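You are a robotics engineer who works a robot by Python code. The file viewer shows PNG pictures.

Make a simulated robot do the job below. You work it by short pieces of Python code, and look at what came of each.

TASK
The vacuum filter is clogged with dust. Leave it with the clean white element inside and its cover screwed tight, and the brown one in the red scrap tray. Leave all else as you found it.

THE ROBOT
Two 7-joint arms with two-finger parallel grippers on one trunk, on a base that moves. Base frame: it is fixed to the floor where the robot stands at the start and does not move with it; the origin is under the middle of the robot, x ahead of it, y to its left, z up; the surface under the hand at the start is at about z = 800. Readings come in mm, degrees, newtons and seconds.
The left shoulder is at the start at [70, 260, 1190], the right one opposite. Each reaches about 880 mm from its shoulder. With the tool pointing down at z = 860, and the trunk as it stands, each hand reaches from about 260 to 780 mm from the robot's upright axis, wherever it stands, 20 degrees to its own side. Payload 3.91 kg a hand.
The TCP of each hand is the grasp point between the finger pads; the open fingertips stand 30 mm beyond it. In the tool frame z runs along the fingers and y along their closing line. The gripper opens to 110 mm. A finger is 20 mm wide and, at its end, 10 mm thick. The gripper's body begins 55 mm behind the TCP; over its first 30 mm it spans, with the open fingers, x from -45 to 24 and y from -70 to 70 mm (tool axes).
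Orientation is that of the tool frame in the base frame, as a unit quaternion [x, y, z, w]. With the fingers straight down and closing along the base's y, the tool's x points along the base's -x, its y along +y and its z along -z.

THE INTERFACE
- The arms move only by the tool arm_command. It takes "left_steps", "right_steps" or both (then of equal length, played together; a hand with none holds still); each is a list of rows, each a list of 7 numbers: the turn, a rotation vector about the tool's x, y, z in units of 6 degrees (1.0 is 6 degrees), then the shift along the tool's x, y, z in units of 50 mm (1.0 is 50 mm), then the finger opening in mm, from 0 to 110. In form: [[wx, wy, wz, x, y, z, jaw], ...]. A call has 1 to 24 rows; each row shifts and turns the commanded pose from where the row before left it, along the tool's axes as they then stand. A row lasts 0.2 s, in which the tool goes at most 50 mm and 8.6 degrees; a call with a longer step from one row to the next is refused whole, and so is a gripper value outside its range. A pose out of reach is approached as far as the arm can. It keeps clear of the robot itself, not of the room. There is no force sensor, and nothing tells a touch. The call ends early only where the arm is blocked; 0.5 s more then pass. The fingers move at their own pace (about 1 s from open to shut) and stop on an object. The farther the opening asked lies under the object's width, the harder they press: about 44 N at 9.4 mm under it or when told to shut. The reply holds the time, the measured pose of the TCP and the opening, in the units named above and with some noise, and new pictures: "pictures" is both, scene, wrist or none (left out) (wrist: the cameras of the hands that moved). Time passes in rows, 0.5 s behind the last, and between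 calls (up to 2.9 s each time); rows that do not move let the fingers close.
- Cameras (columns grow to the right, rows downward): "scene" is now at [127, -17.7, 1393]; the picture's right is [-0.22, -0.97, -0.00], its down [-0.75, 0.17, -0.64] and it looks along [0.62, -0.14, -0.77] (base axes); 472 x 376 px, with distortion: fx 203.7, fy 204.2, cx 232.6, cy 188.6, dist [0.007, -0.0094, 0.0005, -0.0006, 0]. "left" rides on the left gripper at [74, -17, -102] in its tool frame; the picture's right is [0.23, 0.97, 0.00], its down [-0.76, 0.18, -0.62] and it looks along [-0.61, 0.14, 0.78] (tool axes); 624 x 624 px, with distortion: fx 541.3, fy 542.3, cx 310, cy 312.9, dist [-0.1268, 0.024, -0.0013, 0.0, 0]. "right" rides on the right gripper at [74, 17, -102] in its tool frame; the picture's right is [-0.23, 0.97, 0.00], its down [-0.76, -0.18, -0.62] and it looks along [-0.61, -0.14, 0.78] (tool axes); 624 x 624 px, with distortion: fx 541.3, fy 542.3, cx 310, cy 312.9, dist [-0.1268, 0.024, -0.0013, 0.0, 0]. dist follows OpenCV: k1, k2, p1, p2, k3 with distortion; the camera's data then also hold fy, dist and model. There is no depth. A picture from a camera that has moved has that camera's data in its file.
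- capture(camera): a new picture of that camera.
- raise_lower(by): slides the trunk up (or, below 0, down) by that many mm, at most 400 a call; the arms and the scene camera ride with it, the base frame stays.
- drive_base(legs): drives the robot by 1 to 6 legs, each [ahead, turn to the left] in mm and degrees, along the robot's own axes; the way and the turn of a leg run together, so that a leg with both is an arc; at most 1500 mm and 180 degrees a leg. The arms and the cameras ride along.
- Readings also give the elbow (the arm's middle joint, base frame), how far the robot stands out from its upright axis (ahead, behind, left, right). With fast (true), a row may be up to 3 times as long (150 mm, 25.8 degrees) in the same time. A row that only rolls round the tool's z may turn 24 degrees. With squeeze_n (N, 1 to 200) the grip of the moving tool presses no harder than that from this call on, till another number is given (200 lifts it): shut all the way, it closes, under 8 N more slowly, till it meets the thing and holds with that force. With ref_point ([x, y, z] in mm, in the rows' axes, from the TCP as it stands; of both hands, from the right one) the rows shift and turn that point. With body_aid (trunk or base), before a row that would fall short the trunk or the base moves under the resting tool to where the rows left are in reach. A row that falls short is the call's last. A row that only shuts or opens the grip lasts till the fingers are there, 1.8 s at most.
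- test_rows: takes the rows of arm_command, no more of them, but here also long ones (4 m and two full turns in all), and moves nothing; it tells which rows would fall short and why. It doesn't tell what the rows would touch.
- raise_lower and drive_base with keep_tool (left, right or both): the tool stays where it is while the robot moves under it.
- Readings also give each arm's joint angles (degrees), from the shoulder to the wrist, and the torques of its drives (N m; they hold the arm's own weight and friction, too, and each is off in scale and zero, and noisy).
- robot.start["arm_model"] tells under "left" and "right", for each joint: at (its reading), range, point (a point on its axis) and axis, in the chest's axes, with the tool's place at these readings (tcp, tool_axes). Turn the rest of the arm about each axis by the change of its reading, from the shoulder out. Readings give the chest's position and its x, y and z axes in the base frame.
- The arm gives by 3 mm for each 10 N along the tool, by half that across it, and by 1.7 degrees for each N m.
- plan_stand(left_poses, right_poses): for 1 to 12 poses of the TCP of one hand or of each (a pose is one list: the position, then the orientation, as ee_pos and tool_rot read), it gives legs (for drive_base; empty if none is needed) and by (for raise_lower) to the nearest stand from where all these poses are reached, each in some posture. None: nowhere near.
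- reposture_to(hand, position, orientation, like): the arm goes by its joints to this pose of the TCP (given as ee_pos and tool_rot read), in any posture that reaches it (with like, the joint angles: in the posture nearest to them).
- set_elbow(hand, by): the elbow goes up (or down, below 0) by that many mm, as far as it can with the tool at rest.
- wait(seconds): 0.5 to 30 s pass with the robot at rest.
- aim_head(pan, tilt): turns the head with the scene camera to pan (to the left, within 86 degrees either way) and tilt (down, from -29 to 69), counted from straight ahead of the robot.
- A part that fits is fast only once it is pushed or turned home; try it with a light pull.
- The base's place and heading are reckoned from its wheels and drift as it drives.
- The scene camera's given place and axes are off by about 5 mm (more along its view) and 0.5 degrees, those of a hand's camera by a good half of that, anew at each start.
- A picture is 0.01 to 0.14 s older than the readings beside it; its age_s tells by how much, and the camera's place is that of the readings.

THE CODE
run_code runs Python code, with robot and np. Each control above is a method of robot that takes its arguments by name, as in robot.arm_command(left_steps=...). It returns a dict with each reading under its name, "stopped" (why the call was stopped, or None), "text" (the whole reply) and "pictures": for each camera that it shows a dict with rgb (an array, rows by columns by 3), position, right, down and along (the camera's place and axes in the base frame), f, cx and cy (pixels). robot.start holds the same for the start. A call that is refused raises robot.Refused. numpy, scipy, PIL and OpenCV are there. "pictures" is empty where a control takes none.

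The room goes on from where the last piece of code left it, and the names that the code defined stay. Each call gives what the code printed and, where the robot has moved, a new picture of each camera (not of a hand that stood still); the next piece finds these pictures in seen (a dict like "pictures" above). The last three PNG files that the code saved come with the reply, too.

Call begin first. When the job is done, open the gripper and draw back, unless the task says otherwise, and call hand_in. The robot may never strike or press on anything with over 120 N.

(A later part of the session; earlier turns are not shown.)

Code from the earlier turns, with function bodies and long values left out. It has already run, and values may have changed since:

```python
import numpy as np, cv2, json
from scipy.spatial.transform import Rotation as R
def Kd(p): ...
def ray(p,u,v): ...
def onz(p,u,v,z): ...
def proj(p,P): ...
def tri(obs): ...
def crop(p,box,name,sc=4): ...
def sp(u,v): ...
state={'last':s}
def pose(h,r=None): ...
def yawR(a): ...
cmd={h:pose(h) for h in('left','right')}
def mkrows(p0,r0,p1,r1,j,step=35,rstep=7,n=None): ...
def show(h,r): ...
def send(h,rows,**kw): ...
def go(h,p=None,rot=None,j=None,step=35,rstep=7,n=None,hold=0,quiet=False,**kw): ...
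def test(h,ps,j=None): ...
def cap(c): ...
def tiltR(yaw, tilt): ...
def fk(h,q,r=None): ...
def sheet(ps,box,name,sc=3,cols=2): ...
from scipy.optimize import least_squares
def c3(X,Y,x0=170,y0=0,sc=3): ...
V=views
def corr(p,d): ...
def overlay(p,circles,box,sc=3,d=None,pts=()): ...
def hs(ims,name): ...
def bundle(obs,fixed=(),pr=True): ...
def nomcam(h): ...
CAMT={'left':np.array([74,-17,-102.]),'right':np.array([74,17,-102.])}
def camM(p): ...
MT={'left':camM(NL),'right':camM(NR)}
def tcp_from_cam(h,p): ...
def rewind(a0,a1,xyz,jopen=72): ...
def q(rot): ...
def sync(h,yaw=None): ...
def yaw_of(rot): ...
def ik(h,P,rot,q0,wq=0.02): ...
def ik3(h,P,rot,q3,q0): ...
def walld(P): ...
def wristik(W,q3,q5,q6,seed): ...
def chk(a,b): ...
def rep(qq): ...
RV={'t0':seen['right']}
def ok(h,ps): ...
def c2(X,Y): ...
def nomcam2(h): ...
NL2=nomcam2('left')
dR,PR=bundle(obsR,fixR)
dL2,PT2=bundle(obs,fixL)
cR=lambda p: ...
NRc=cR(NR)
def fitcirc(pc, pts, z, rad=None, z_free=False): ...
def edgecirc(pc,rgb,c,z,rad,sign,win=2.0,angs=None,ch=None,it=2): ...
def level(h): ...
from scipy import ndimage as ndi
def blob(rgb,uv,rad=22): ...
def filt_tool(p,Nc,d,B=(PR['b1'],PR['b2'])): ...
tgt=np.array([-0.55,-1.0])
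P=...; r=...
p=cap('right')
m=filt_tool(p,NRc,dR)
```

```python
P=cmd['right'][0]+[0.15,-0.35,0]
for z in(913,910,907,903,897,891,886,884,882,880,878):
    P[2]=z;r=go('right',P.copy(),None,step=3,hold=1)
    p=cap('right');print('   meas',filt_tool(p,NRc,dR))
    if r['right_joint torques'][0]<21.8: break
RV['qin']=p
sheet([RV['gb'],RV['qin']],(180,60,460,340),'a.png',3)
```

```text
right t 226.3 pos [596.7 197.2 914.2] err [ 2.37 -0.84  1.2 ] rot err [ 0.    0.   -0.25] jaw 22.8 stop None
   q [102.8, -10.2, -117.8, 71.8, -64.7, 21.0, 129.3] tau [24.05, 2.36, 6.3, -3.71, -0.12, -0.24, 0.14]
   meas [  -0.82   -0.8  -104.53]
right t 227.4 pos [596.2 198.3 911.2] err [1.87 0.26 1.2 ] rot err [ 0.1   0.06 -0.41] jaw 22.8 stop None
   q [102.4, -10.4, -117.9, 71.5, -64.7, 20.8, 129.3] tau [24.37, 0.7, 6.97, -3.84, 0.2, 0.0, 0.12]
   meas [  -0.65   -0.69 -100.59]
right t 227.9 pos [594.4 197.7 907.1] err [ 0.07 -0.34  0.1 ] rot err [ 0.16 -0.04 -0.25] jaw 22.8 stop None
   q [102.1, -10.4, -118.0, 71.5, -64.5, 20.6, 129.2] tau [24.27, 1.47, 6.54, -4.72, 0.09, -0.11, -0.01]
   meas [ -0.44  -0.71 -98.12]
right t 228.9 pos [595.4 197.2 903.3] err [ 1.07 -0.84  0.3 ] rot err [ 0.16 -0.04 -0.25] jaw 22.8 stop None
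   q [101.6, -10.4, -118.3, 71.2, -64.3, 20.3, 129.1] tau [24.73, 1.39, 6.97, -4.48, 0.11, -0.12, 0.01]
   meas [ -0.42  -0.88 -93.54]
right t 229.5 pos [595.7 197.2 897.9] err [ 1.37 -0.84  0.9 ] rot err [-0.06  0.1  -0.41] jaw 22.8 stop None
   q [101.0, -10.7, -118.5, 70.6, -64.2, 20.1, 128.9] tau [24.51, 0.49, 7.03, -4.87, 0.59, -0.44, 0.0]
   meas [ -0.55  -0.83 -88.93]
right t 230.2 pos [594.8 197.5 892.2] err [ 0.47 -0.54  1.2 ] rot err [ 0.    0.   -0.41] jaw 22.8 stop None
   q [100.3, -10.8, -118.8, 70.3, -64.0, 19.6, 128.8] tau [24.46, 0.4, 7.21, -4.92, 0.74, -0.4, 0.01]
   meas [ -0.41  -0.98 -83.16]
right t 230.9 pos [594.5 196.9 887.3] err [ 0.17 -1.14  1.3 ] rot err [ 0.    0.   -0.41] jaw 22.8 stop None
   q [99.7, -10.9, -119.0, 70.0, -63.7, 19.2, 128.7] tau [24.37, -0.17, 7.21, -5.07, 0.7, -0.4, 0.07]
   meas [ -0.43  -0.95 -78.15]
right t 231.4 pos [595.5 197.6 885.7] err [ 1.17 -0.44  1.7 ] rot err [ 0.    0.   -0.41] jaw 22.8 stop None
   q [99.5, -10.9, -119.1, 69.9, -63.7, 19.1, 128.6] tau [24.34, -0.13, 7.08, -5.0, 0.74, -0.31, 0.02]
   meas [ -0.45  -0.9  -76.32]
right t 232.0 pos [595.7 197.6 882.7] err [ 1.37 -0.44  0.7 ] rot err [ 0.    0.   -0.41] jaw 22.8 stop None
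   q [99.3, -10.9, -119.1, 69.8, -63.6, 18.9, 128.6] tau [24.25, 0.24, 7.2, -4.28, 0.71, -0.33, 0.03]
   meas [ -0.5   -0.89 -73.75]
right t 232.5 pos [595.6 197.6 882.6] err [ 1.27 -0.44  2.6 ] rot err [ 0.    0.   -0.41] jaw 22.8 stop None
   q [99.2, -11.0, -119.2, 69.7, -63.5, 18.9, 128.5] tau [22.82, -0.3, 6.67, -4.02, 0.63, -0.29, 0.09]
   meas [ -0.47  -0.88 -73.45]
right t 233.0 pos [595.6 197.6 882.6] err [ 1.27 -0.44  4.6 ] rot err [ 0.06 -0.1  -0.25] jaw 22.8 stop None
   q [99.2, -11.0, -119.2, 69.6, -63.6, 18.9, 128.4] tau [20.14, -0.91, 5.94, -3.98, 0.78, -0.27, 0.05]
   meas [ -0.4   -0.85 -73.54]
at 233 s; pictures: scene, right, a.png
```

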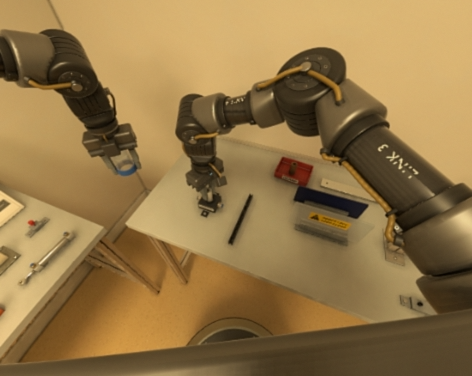

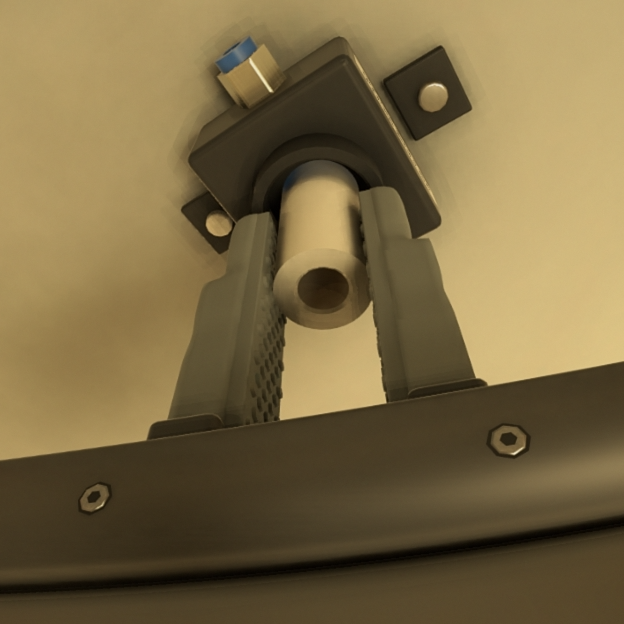

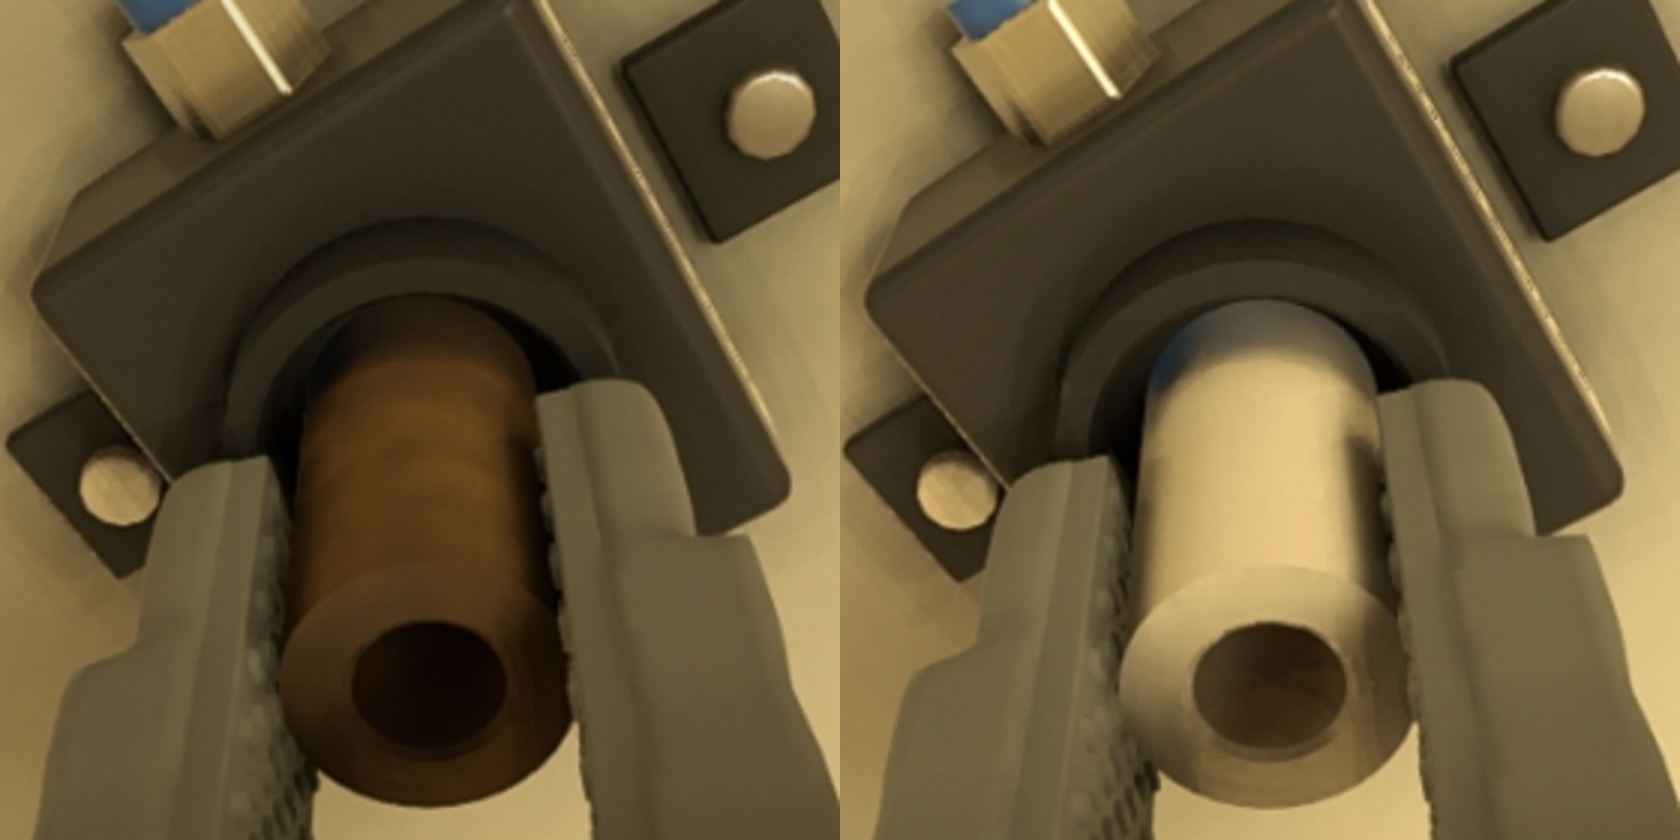

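```python
P[2]=881;r=go('right',P.copy(),None,hold=1)
r=go('right',None,None,j=50,hold=2)
P[2]=926;r=go('right',P.copy(),None,step=12,hold=2)
RV['chk']=cap('right')
sheet([RV['f60'],RV['chk']],(200,0,440,260),'a.png',3)
r=go('right',[596,195,990],None,step=25)
if ok('right',[([610,-130,1000],yawR(40))]): r=go('right',[610,-130,1000],yawR(40),step=35)
ok('left',[([590,300,980],yawR(-60)),([596,195,950],yawR(20)),([596,195,863],yawR(20)),([596,195,863],yawR(-100)),([596,195,863],yawR(-200)),([596,195,863],yawR(-300))])
```

```text
right t 233.6 pos [595.6 197.6 882.6] err [ 1.27 -0.44  1.6 ] rot err [ 0.    0.   -0.25] jaw 22.8 stop None
   q [99.2, -10.9, -119.1, 69.8, -63.6, 18.8, 128.5] tau [24.45, 0.52, 7.56, -3.66, 0.67, -0.34, 0.07]
right t 234.8 pos [596.4 198.1 881. ] err [2.07 0.06 0.  ] rot err [ 0.    0.   -0.25] jaw 49.5 stop None
   q [99.1, -11.0, -119.1, 69.6, -63.6, 18.8, 128.5] tau [24.3, 1.56, 6.18, -4.01, -0.24, -0.19, 0.06]
right t 236.2 pos [595.6 199.  925.3] err [ 1.27  0.96 -0.7 ] rot err [ 0.    0.   -0.25] jaw 49.5 stop None
   q [103.4, -10.2, -116.1, 71.3, -66.8, 21.4, 128.5] tau [24.23, 1.25, 6.31, -4.36, -0.2, -0.11, 0.01]
right t 237.3 pos [597.2 195.5 989.2] err [ 1.2  0.5 -0.8] rot err [ 0.06 -0.1  -0.25] jaw 49.5 stop None
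   q [110.2, -9.1, -113.9, 72.6, -69.7, 27.0, 128.2] tau [24.19, 2.49, 6.39, -4.42, -0.28, -0.14, 0.05]
every row is in reach
right t 239.7 pos [ 611.9 -128.8  999.5] err [ 1.9  1.2 -0.5] rot err [ 0.25 -0.03 -0.12] jaw 49.5 stop None
   q [119.6, 39.4, -119.7, 117.0, -70.6, 15.5, 139.9] tau [19.23, -4.33, 7.43, -3.73, -0.32, -0.07, 0.15]
every row is in reach
at 240 s; pictures: scene, right, a.png
```

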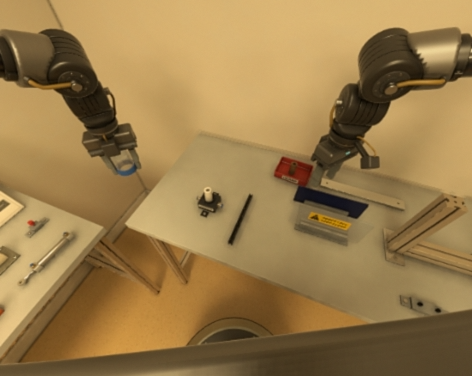

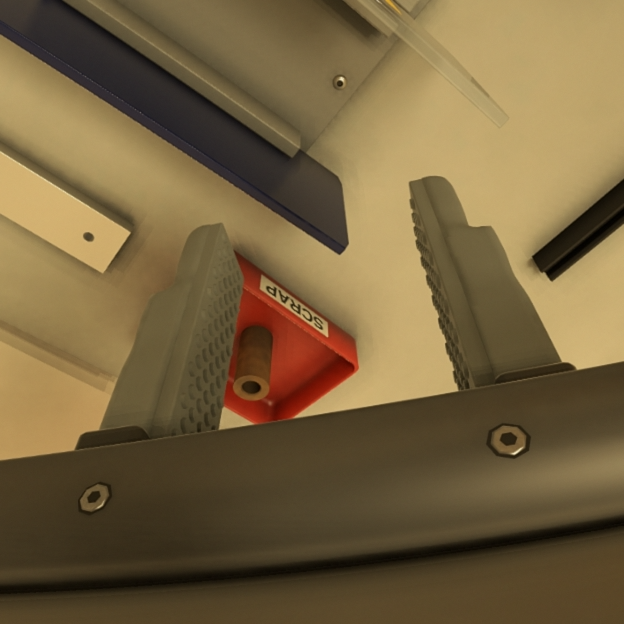

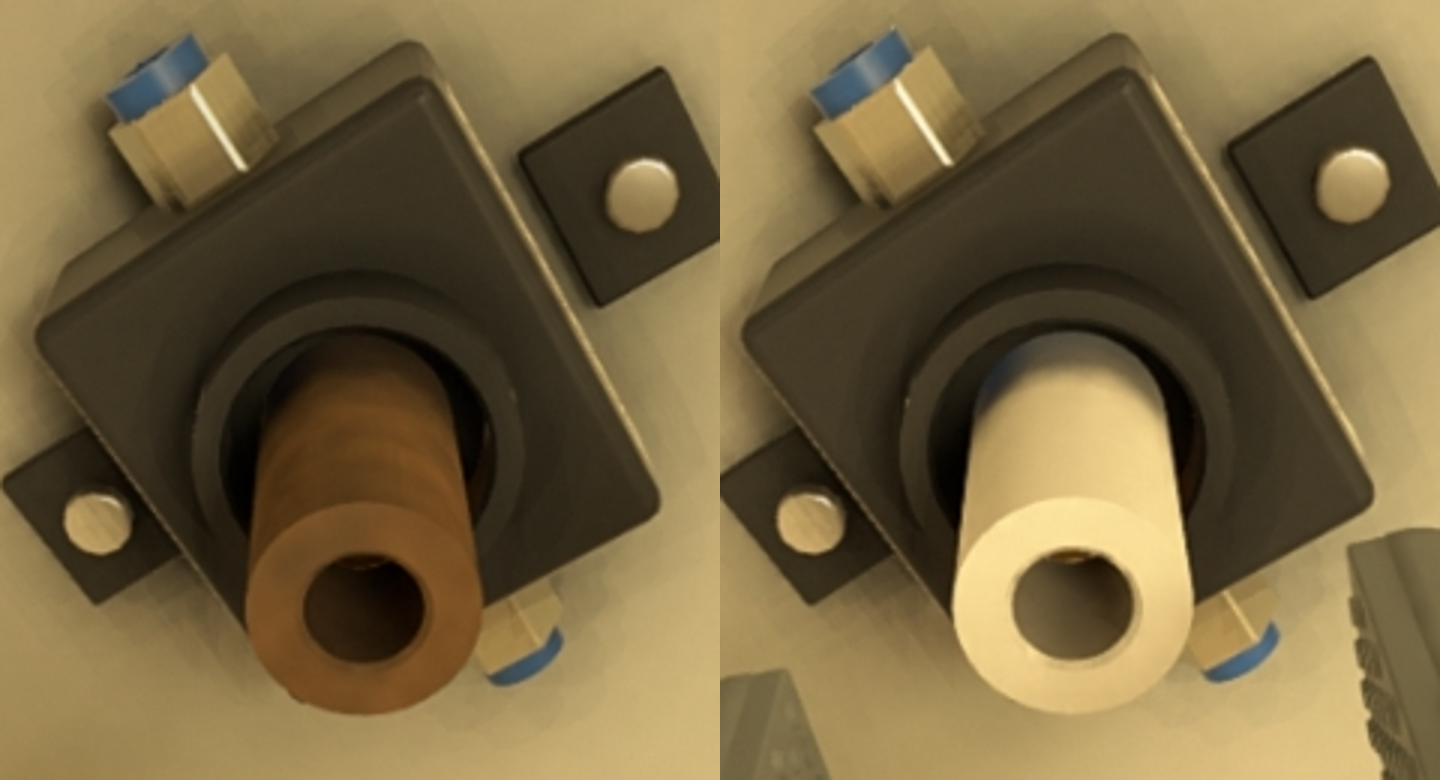

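```python
NLc=corr(NL2,dL2)
BL=(np.array([553.7,203.6,807.]),np.array([639.6,185.9,806.]))
def ft(p): return filt_tool(p,NLc,dL2,BL)
def intool(p,v): return (camM(p)@MT['left'].T).T@v
for k in('a90','a270','b1','g1','w-285','w-105','x-285','x-105','y-285'):
    m=ft(V[k]);print(k,m,None if m is None else intool(V[k],m))
for k in('j0','y-285','y-255'):
    print(k,edgecirc(NLc,V[k]['rgb'],(0,0),-16,12,1,win=1.5,angs=np.arange(80,290,6)))
r=go('left',[590,300,980],yawR(-110),step=25)
r=go('left',[596,196,950],yawR(-85),step=20,hold=2)
V['r0']=cap('left');print(ft(V['r0']))
```

```text
a90 [  -5.35    0.81 -125.81] [  0.69  -5.19 125.81]
a270 [  -4.8    -2.44 -125.07] [  2.23   4.84 125.07]
b1 [ -0.3   -0.16 -76.32] [ 0.18  0.1  76.32]
g1 None None
w-285 None None
w-105 None None
x-285 None None
x-105 None None
y-285 None None
j0 (array([-1.41,  0.09]), np.float64(11.944136254659186), np.float64(0.06630608769420651), 34)
y-285 (array([-1.29,  0.07]), np.float64(11.901657338018056), np.float64(0.06743236672385815), 34)
y-255 (array([-1.11,  0.04]), np.float64(11.893144526595698), np.float64(0.06253571364531549), 34)
left t 241.6 pos [591.4 301.3 978.5] err [ 1.4  1.3 -1.5] rot err [ 0.1  -0.35  0.21] jaw 53.3 stop None
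   q [109.7, 13.1, -115.5, 87.3, -70.1, 19.8, 38.1] tau [25.45, -0.8, 6.43, -1.98, 0.24, -0.05, -0.18]
left t 243.3 pos [595.9 196.  948.5] err [-0.1  0.  -1.5] rot err [-0.16 -0.01 -0.22] jaw 53.3 stop None
   q [105.8, 0.5, -113.5, 82.5, -68.8, 18.7, 71.7] tau [24.98, 0.32, 6.75, -2.12, 0.15, -0.02, -0.19]
[  -1.18    2.34 -138.41]
at 243 s; pictures: scene, left
```

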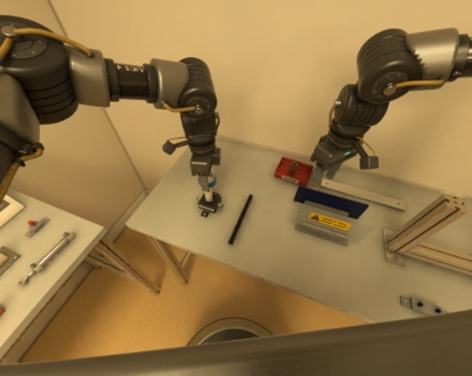

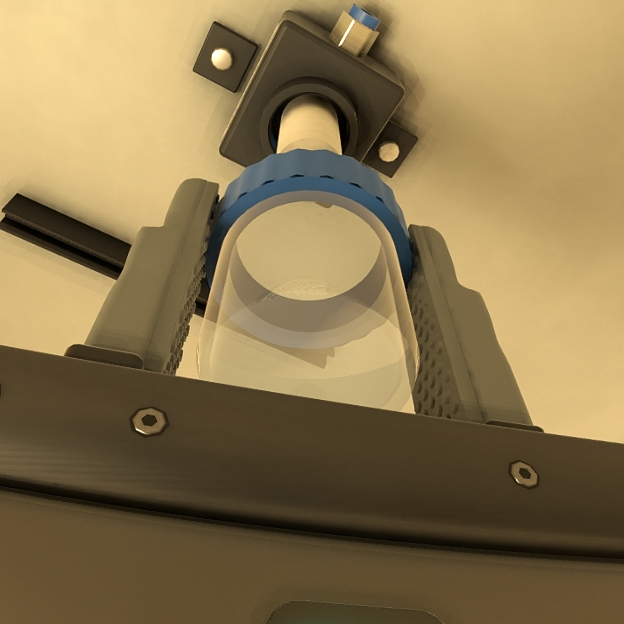

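```python
ecc=np.array([-1.0,0.05,0])
def servoL(z,yaw,gain=0.9):
    p=cap('left');m=ft(p)
    e=np.zeros(2) if m is None else m[:2]-cmd['left'][1].apply(ecc)[:2]
    print('   meas',m,'e',e)
    A=cmd['left'][0]+cmd['left'][1].apply(ecc)+np.r_[e*gain,0];A[2]=z
    return go('left',A-yawR(yaw).apply(ecc),yawR(yaw),step=8,hold=2)
for z in(925,900,885,878): r=servoL(z,-95)
V['r1']=cap('left');m=ft(V['r1']);print(m,None if m is None else m[:2]-cmd['left'][1].apply(ecc)[:2])
# collar height
print(edgecirc(cR(RV['q960']),RV['q960']['rgb'],(595,197.5),840,16.5,1,win=2,angs=np.arange(150,340,6)))
hs([overlay(RV['p960'],[((596.3,196.2,840),20,(255,0,0)),((596.3,196.2,840),16.5,(255,0,0)),((596.3,196.2,830),20,(0,255,0))],(250,50,390,190),6,dR)],'a.png')
```

```text
meas [  -1.18    2.34 -138.45] e [-1.32  3.33]
left t 244.6 pos [596.1 198.4 923.4] err [ 1.11 -0.6  -1.6 ] rot err [0.01 0.16 0.06] jaw 53.3 stop None
   q [103.9, 0.3, -116.0, 82.4, -66.1, 17.2, 62.4] tau [25.29, -0.05, 6.64, -2.07, 0.12, -0.03, -0.15]
   meas [   0.08   -0.89 -113.7 ] e [0.12 0.11]
left t 245.9 pos [596.8 197.5 899.2] err [ 1.7  -1.61 -0.8 ] rot err [0.01 0.16 0.22] jaw 53.3 stop None
   q [101.3, -0.1, -116.9, 81.3, -65.0, 15.2, 62.0] tau [25.89, 0.35, 5.97, -1.75, 0.18, -0.09, -0.08]
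   meas [ -0.51  -0.36 -90.42] e [-0.48  0.64]
left t 246.8 pos [595.1 199.5 883.2] err [ 0.43 -0.18 -1.8 ] rot err [0.08 0.08 0.06] jaw 53.3 stop None
   q [99.8, -0.2, -117.5, 80.7, -64.3, 14.0, 61.6] tau [25.5, -0.23, 6.22, -1.31, 0.12, -0.05, -0.18]
   meas [ -0.22  -1.43 -75.93] e [-0.18 -0.43]
left t 247.7 pos [594.7 198.6 877.8] err [ 0.2 -0.7 -0.2] rot err [0.01 0.16 0.22] jaw 53.3 stop None
   q [98.9, -0.3, -117.8, 80.3, -63.9, 13.4, 61.4] tau [26.23, -1.17, 6.07, -2.37, 0.05, 0.03, -0.21]
None None
(array([593.64, 193.83]), np.float64(15.415601019282432), np.float64(0.5186632549784289), 23)
at 248 s; pictures: scene, left, a.png
```

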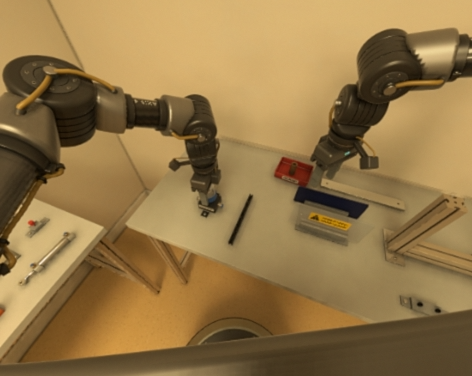

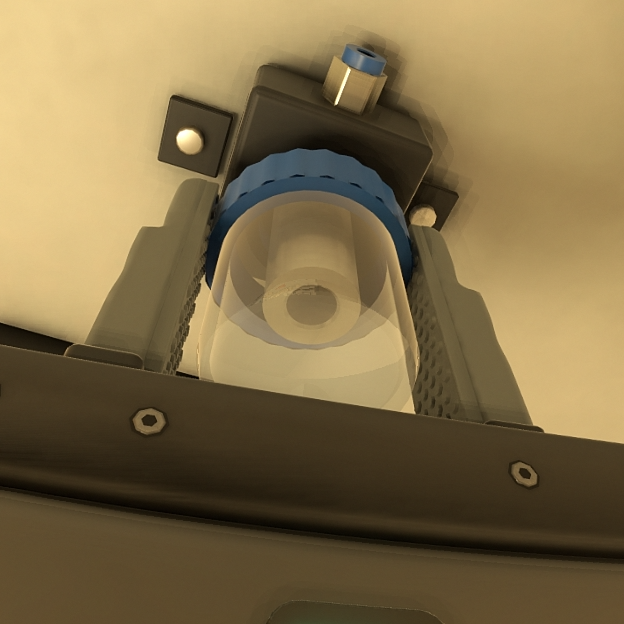

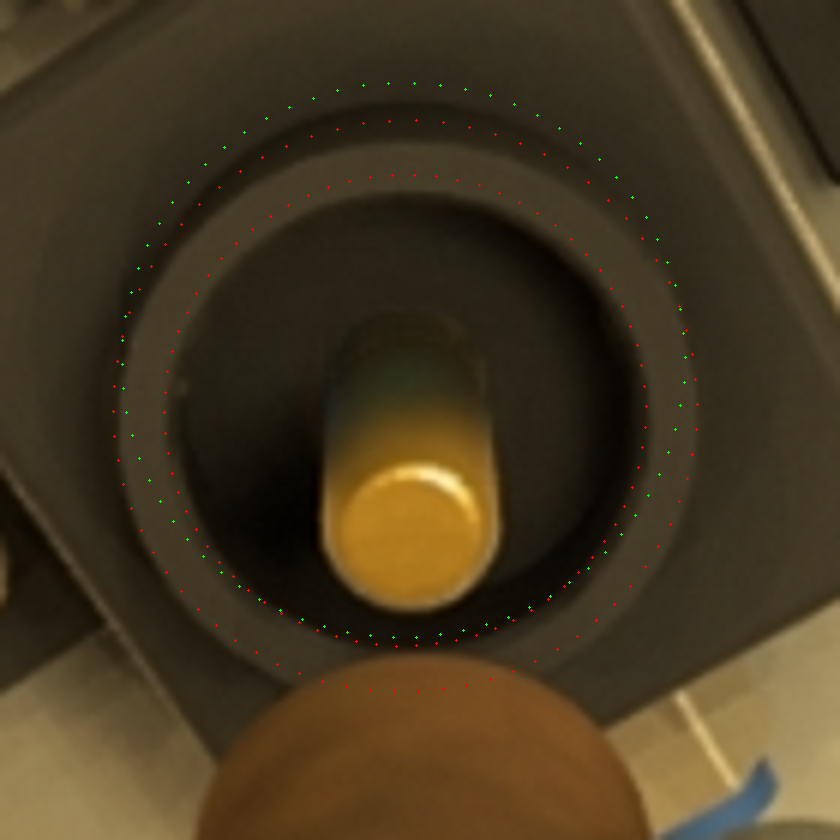

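```python
print(edgecirc(NLc,V['r1']['rgb'],(-1,0),-1.5,6,1,win=1.5))
P=cmd['left'][0].copy()
for z in np.arange(875,858,-2.):
    P[2]=z;r=go('left',P.copy(),None,hold=1)
    if r['left_joint torques'][0]<23.2: break
V['r2']=cap('left')
print(edgecirc(NLc,V['r2']['rgb'],(-1,0),-16,6,1,win=1.5))
sheet([V['y-255'],V['r2']],(170,100,450,400),'a.png',3)
```

```text
(array([-1.67,  1.02]), np.float64(6.084471283826946), np.float64(0.06740094364691626), 43)
left t 248.3 pos [595.7 199.8 874.2] err [ 1.2  0.5 -0.8] rot err [0.01 0.16 0.22] jaw 53.3 stop None
   q [98.6, -0.5, -117.9, 80.0, -63.8, 13.3, 61.3] tau [25.04, -0.92, 6.06, -2.14, 0.21, -0.11, -0.24]
left t 248.7 pos [594.4 198.9 873.4] err [-0.1 -0.4  0.4] rot err [0.01 0.16 0.22] jaw 53.3 stop None
   q [98.4, -0.5, -118.0, 80.0, -63.7, 13.0, 61.3] tau [24.84, -1.28, 6.36, -2.1, 0.18, -0.08, -0.15]
left t 249.3 pos [595.4 199.4 871.6] err [0.9 0.1 0.6] rot err [0.01 0.16 0.22] jaw 53.3 stop None
   q [98.2, -0.4, -118.1, 79.9, -63.6, 12.9, 61.2] tau [24.81, -1.17, 6.11, -1.76, 0.19, 0.01, -0.22]
left t 249.8 pos [595.4 199.  868.2] err [ 0.9 -0.3 -0.8] rot err [0.01 0.16 0.22] jaw 53.3 stop None
   q [98.0, -0.5, -118.2, 79.6, -63.5, 12.8, 61.0] tau [25.34, -0.55, 6.07, -1.84, 0.19, -0.17, -0.09]
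left t 250.4 pos [595.1 199.8 867.1] err [0.6 0.5 0.1] rot err [0.   0.   0.22] jaw 53.3 stop None
   q [97.8, -0.5, -118.2, 79.6, -63.4, 12.7, 61.0] tau [23.59, -1.07, 5.45, -1.96, 0.23, -0.17, -0.07]
left t 250.9 pos [595.1 199.8 867. ] err [0.6 0.5 2. ] rot err [-0.08  0.08  0.22] jaw 53.3 stop None
   q [97.8, -0.5, -118.2, 79.5, -63.3, 12.7, 60.9] tau [21.97, -0.72, 4.93, -1.84, 0.34, -0.02, -0.18]
(array([ 1.96, -0.28]), np.float64(5.748381232539141), np.float64(0.11718198326458967), 26)
at 251 s; pictures: scene, left, a.png
```

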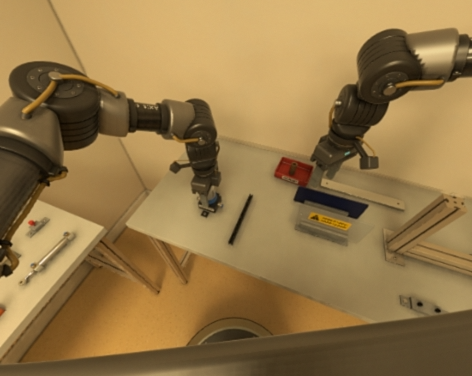

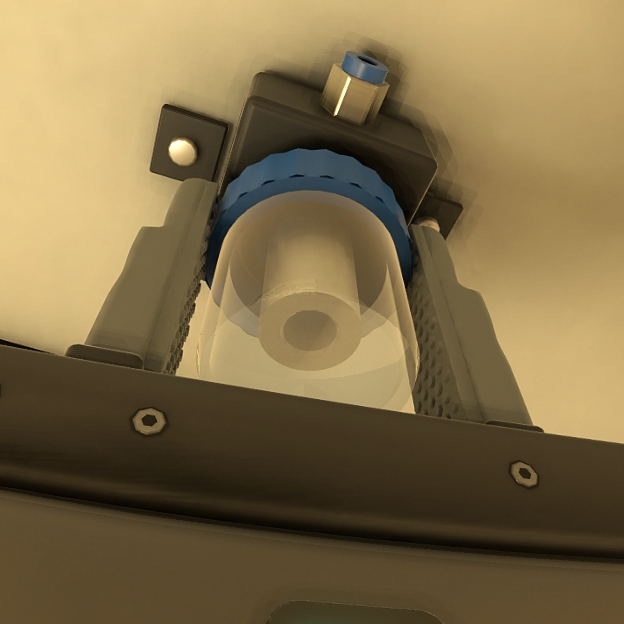

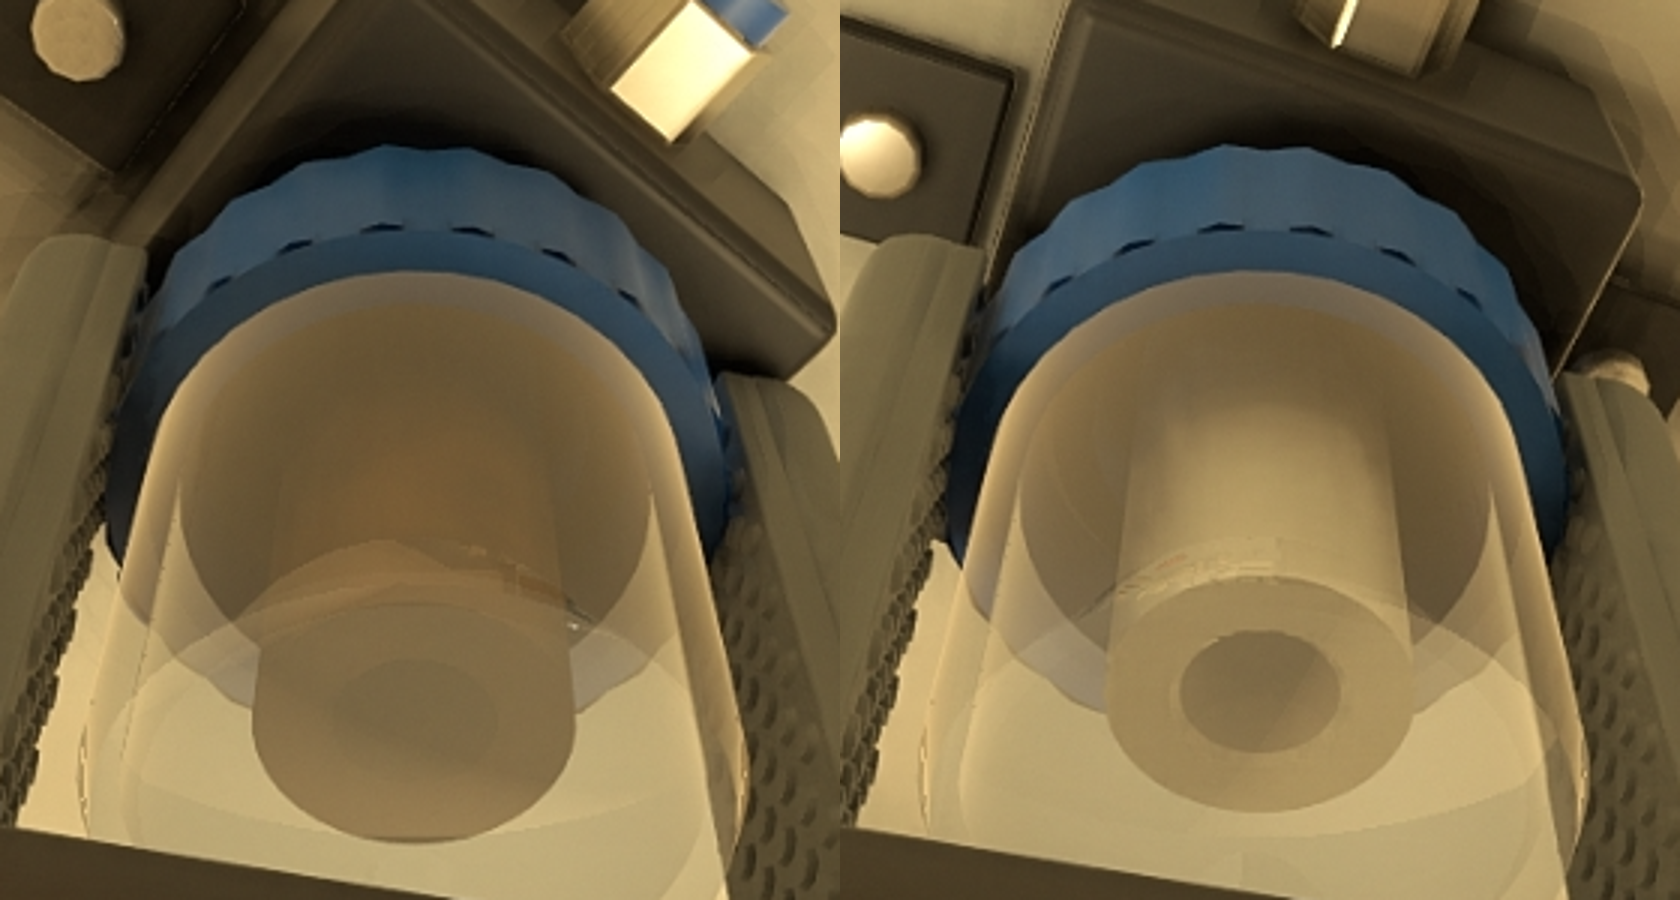

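```python
def bolt1(p,b,zrel=None):
    pc=corr(p,dL2);uv=blob(p['rgb'],proj(pc,b)[0]);return uv
# the ring's inner radius and the collar's outer radius
for z in(26.5,28.5,30.5): print(z,edgecirc(NLc,V['side1']['rgb'],(-1,0),z,20,-1,win=2,angs=np.arange(110,250,5)))
for z in(10.5,12.5,14.5): print(z,edgecirc(NLc,V['side1']['rgb'],(-1,0),z,23,-1,win=1.2,angs=np.arange(-50,50,5)))
sheet([V['g1'],V['r2']],(130,30,480,300),'a.png',3,1)
hs([overlay(dict(NLc,rgb=V['side1']['rgb']),[((-1,0,28.5),20,(255,0,0)),((-1,0,12.5),20,(0,255,0)),((-1,0,12.5),26.5,(0,255,0))],(190,130,430,370),4)],'b.png')
```

```text
26.5 (array([-0.97,  0.01]), np.float64(20.422123751193617), np.float64(0.05094767307096068), 28)
28.5 (array([-2.13,  0.27]), np.float64(20.726940707582724), np.float64(0.050482615788839086), 28)
30.5 (array([-1.11, -0.53]), np.float64(20.33000238626465), np.float64(1.1169593007457193), 18)
10.5 (array([-0.71, -0.09]), np.float64(23.192668517857832), np.float64(0.04053532209780045), 20)
12.5 (array([-1.92,  0.21]), np.float64(23.49526764619332), np.float64(0.04539552009619012), 20)
14.5 (array([-3.22,  0.52]), np.float64(23.877568678218683), np.float64(0.047430078682758545), 20)
at 251 s; pictures: a.png, b.png
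```

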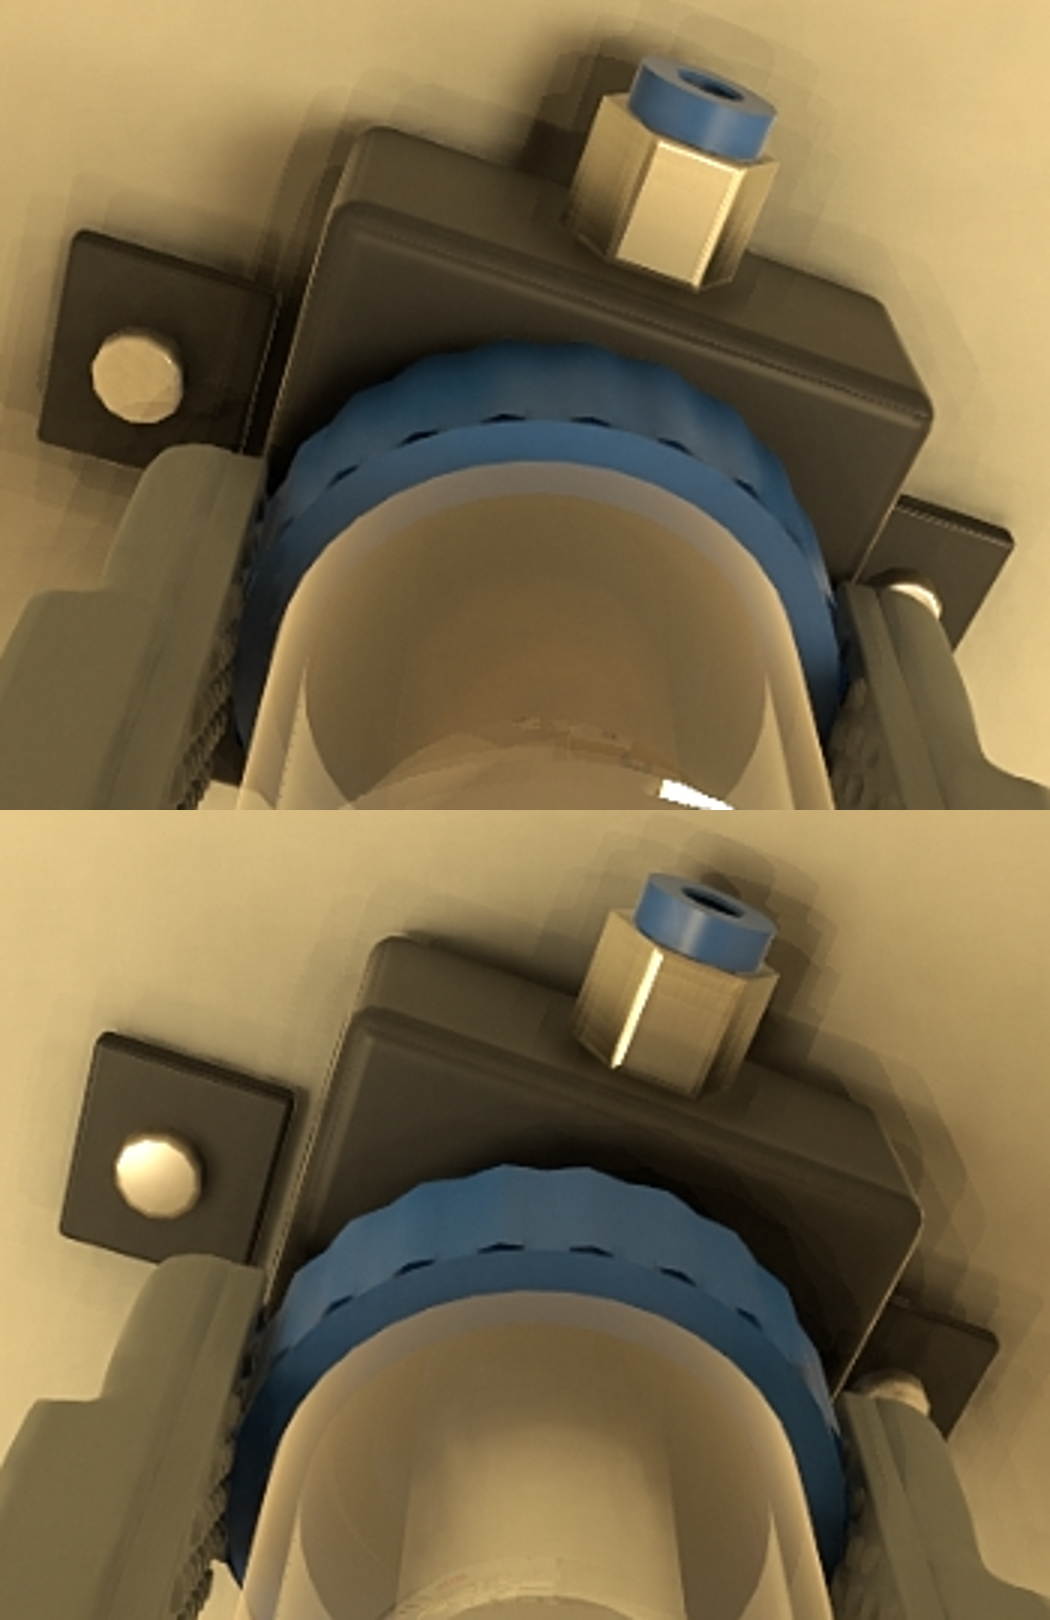

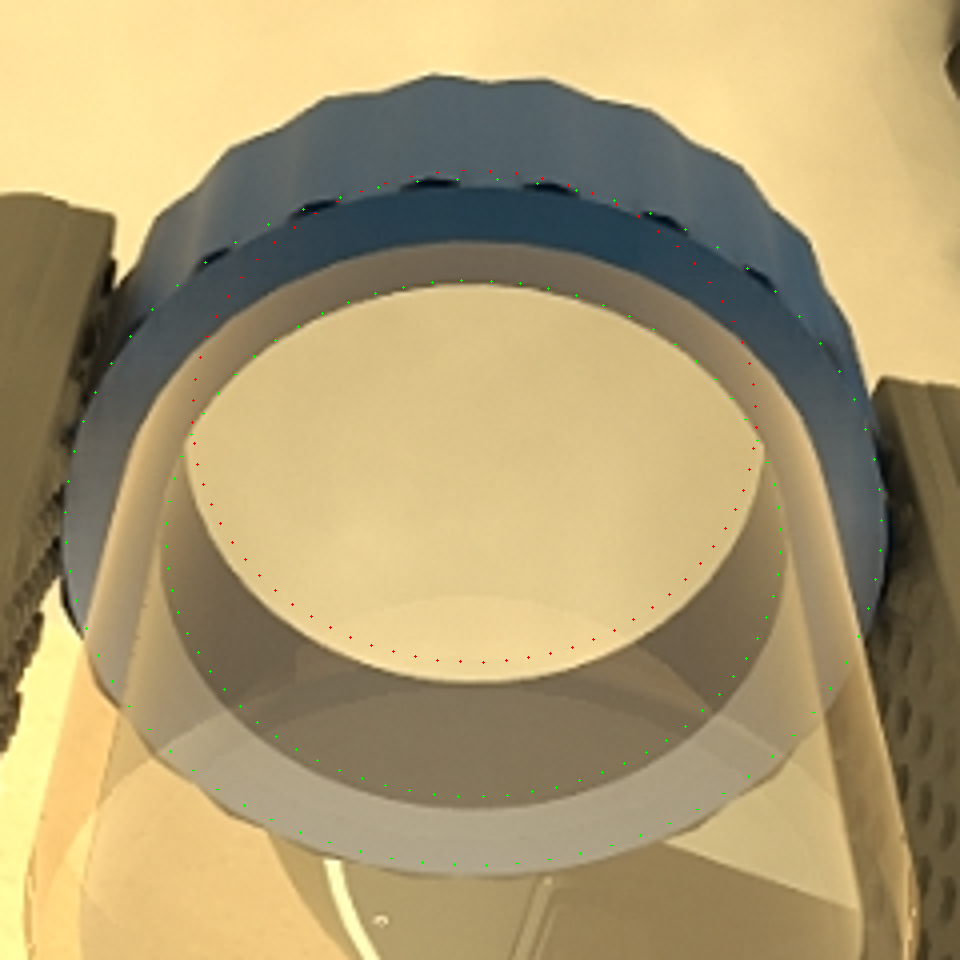

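```python
def cc(X,Y): return np.array([130+X/3-.5,30+Y/3-.5])
fe=[((78,232),(101,224),55),((38,438),(60,423),55),((137,377),(157,368),53),((932,412),(922,403),33),((1013,540),(999,528),55),((709,84),(712,91),46),((345,203),(362,200),33),((372,127),(388,127),55)]
X=np.array([onz(NLc,*cc(*a),z) for a,b,z in fe]);U=np.array([cc(*b) for a,b,z in fe])
def f(x): return (proj(NLc,R.from_euler('z',x[3],degrees=True).apply(X)+x[:3])-U).ravel()
o=least_squares(f,np.zeros(4));print(o.x,o.fun)
for k in('g1','g0','u-230','u-95'):print(k,edgecirc(NLc,V[k]['rgb'],(0,0),-18.5,12,1,win=1.5,angs=np.arange(100,270,6)))
print('g1 ring',[edgecirc(NLc,V['g1']['rgb'],(0,0),z,23,-1,win=1.2,angs=np.arange(-50,50,5))[:2] for z in(13,14,15,16)])
```

```text
[-1.65  0.87  6.77  0.46] [ 0.44  0.45  0.08  0.33  0.11 -0.79 -0.14  0.37  0.24  0.61 -0.48 -0.71
  0.25 -0.16 -0.41  0.02]
g1 (array([-0.81,  0.05]), np.float64(11.730160246677173), np.float64(0.037532822367969614), 29)
g0 (array([-1.01,  0.11]), np.float64(11.76964215381482), np.float64(0.04605618877848983), 29)
u-230 (array([-0.51,  0.07]), np.float64(11.736657859512677), np.float64(0.03686358886152399), 29)
u-95 (array([ 0.13, -0.18]), np.float64(11.627902379177577), np.float64(0.04535969547238463), 29)
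g1 ring [(array([ 0.03, -0.15]), np.float64(22.955343268624492)), (array([-0.58, -0.03]), np.float64(23.12047941186807)), (array([-1.26,  0.14]), np.float64(23.354457516438252)), (array([-1.89,  0.26]), np.float64(23.553576399165955))]
at 251 s; pictures: none, as the robot has not moved
```

```python
def track(p,ref=V['r2'],pts=U):
    g0=cv2.cvtColor(ref['rgb'],cv2.COLOR_RGB2GRAY);g1=cv2.cvtColor(p['rgb'],cv2.COLOR_RGB2GRAY)
    n,st,er=cv2.calcOpticalFlowPyrLK(g0,g1,pts.astype(np.float32).reshape(-1,1,2),None,winSize=(15,15),maxLevel=2)
    n=n[:,0,:];X2=R.from_euler('z',o.x[3],degrees=True).apply(X)+o.x[:3];U0=proj(NLc,X2)
    ff=lambda x:(proj(NLc,R.from_euler('z',x[3],degrees=True).apply(X2)+x[:3])-U0-(n-pts)).ravel()
    oo=least_squares(ff,np.zeros(4),loss='soft_l1',f_scale=0.4);return oo.x[:3]+o.x[:3],np.abs(oo.fun).max()
P=cmd['left'][0].copy();P[2]=871;r=go('left',P.copy(),None,hold=1)
print(track(cap('left')))
for i in range(3):
    e,_=track(cap('left'));print('offset',e,_)
    if np.linalg.norm(e[:2])<0.35: break
    P=cmd['left'][0]+cmd['left'][1].apply([e[0],e[1],0])*0.9;P[2]=870.5;r=go('left',P.copy(),None,hold=2)
for z in np.arange(868,858,-1.5):
    P[2]=z;r=go('left',P.copy(),None,hold=1);print('   offset',track(cap('left')))
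    if r['left_joint torques'][0]<23.2: break
V['r3']=cap('left')
sheet([V['y-255'],V['r3']],(170,100,450,400),'a.png',3)
```

```text
left t 251.7 pos [595.1 199.1 871.2] err [ 0.6 -0.2  0.2] rot err [0.01 0.16 0.06] jaw 53.3 stop None
   q [98.1, -0.5, -118.0, 79.8, -63.7, 12.9, 61.1] tau [25.87, -0.21, 5.61, -1.41, 0.1, -0.09, -0.13]
(array([-1.31,  0.9 ,  9.25]), np.float64(0.3652503194566634))
offset [-1.31  0.9   9.24] 0.35243216635808494
left t 252.3 pos [595.6 198.  869.5] err [ 0.39 -0.05 -1.  ] rot err [0.01 0.16 0.22] jaw 53.3 stop None
   q [98.1, -0.7, -118.0, 79.5, -63.7, 12.9, 61.1] tau [24.98, -0.36, 6.15, -1.55, 0.11, -0.03, -0.18]
offset [-0.55  0.4   9.42] 1.3344117609007924
left t 253.0 pos [595.9 196.5 869.2] err [ 0.38 -1.03 -1.3 ] rot err [0.01 0.16 0.22] jaw 53.3 stop None
   q [98.0, -0.8, -118.0, 79.3, -63.7, 13.0, 61.0] tau [25.29, -0.65, 5.87, -2.0, 0.15, -0.02, -0.19]
offset [ 0.23 -0.16  9.08] 2.3156537791690823
left t 253.6 pos [596.2 197.1 865.7] err [ 0.68 -0.43 -2.3 ] rot err [0.01 0.16 0.06] jaw 53.3 stop None
   q [97.7, -0.9, -118.1, 79.1, -63.6, 12.8, 60.9] tau [25.24, -0.93, 5.89, -2.27, 0.09, -0.1, -0.08]
   offset (array([-0.31, -0.35,  6.3 ]), np.float64(0.39540762391993667))
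left t 254.1 pos [597.6 198.3 864.4] err [ 2.08  0.77 -2.1 ] rot err [0.01 0.16 0.22] jaw 53.3 stop None
   q [97.5, -0.9, -118.2, 78.9, -63.5, 12.7, 60.8] tau [25.21, -0.97, 5.92, -2.03, 0.24, -0.1, -0.19]
   offset (array([ 0.19, -0.44,  5.7 ]), np.float64(0.39323728895277554))
left t 254.7 pos [596.1 197.9 865.1] err [0.58 0.37 0.1 ] rot err [0.01 0.16 0.22] jaw 53.3 stop None
   q [97.4, -1.0, -118.2, 78.8, -63.5, 12.6, 60.8] tau [25.12, -0.74, 6.4, -1.71, 0.34, -0.28, -0.1]
   offset (array([ 0.05, -0.16,  3.59]), np.float64(0.7335573382758298))
left t 255.5 pos [596.  198.3 863.3] err [ 0.48  0.77 -0.2 ] rot err [0.01 0.16 0.22] jaw 53.3 stop None
   q [97.5, -1.2, -119.5, 78.9, -62.2, 12.9, 61.3] tau [25.81, -0.83, 7.03, -2.09, 0.42, -0.33, -0.16]
   offset (array([0.08, 0.11, 2.04]), np.float64(1.480996289069509))
left t 255.9 pos [596.  198.3 863.3] err [0.48 0.77 1.3 ] rot err [0.01 0.16 0.22] jaw 53.3 stop None
   q [97.5, -1.2, -119.4, 78.9, -62.2, 12.9, 61.2] tau [24.39, -0.2, 5.99, -1.75, 0.4, -0.17, -0.13]
   offset (array([-0.04,  0.2 ,  2.34]), np.float64(0.6332803307398649))
left t 256.4 pos [596.1 198.3 863.3] err [0.58 0.77 2.8 ] rot err [0.01 0.16 0.22] jaw 53.3 stop None
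   q [97.4, -1.3, -119.5, 78.6, -62.2, 13.0, 61.0] tau [22.77, -0.64, 4.58, -1.99, 0.65, -0.44, -0.15]
   offset (array([0.1 , 0.09, 2.  ]), np.float64(1.559882662038234))
at 256 s; pictures: scene, left, a.png
```

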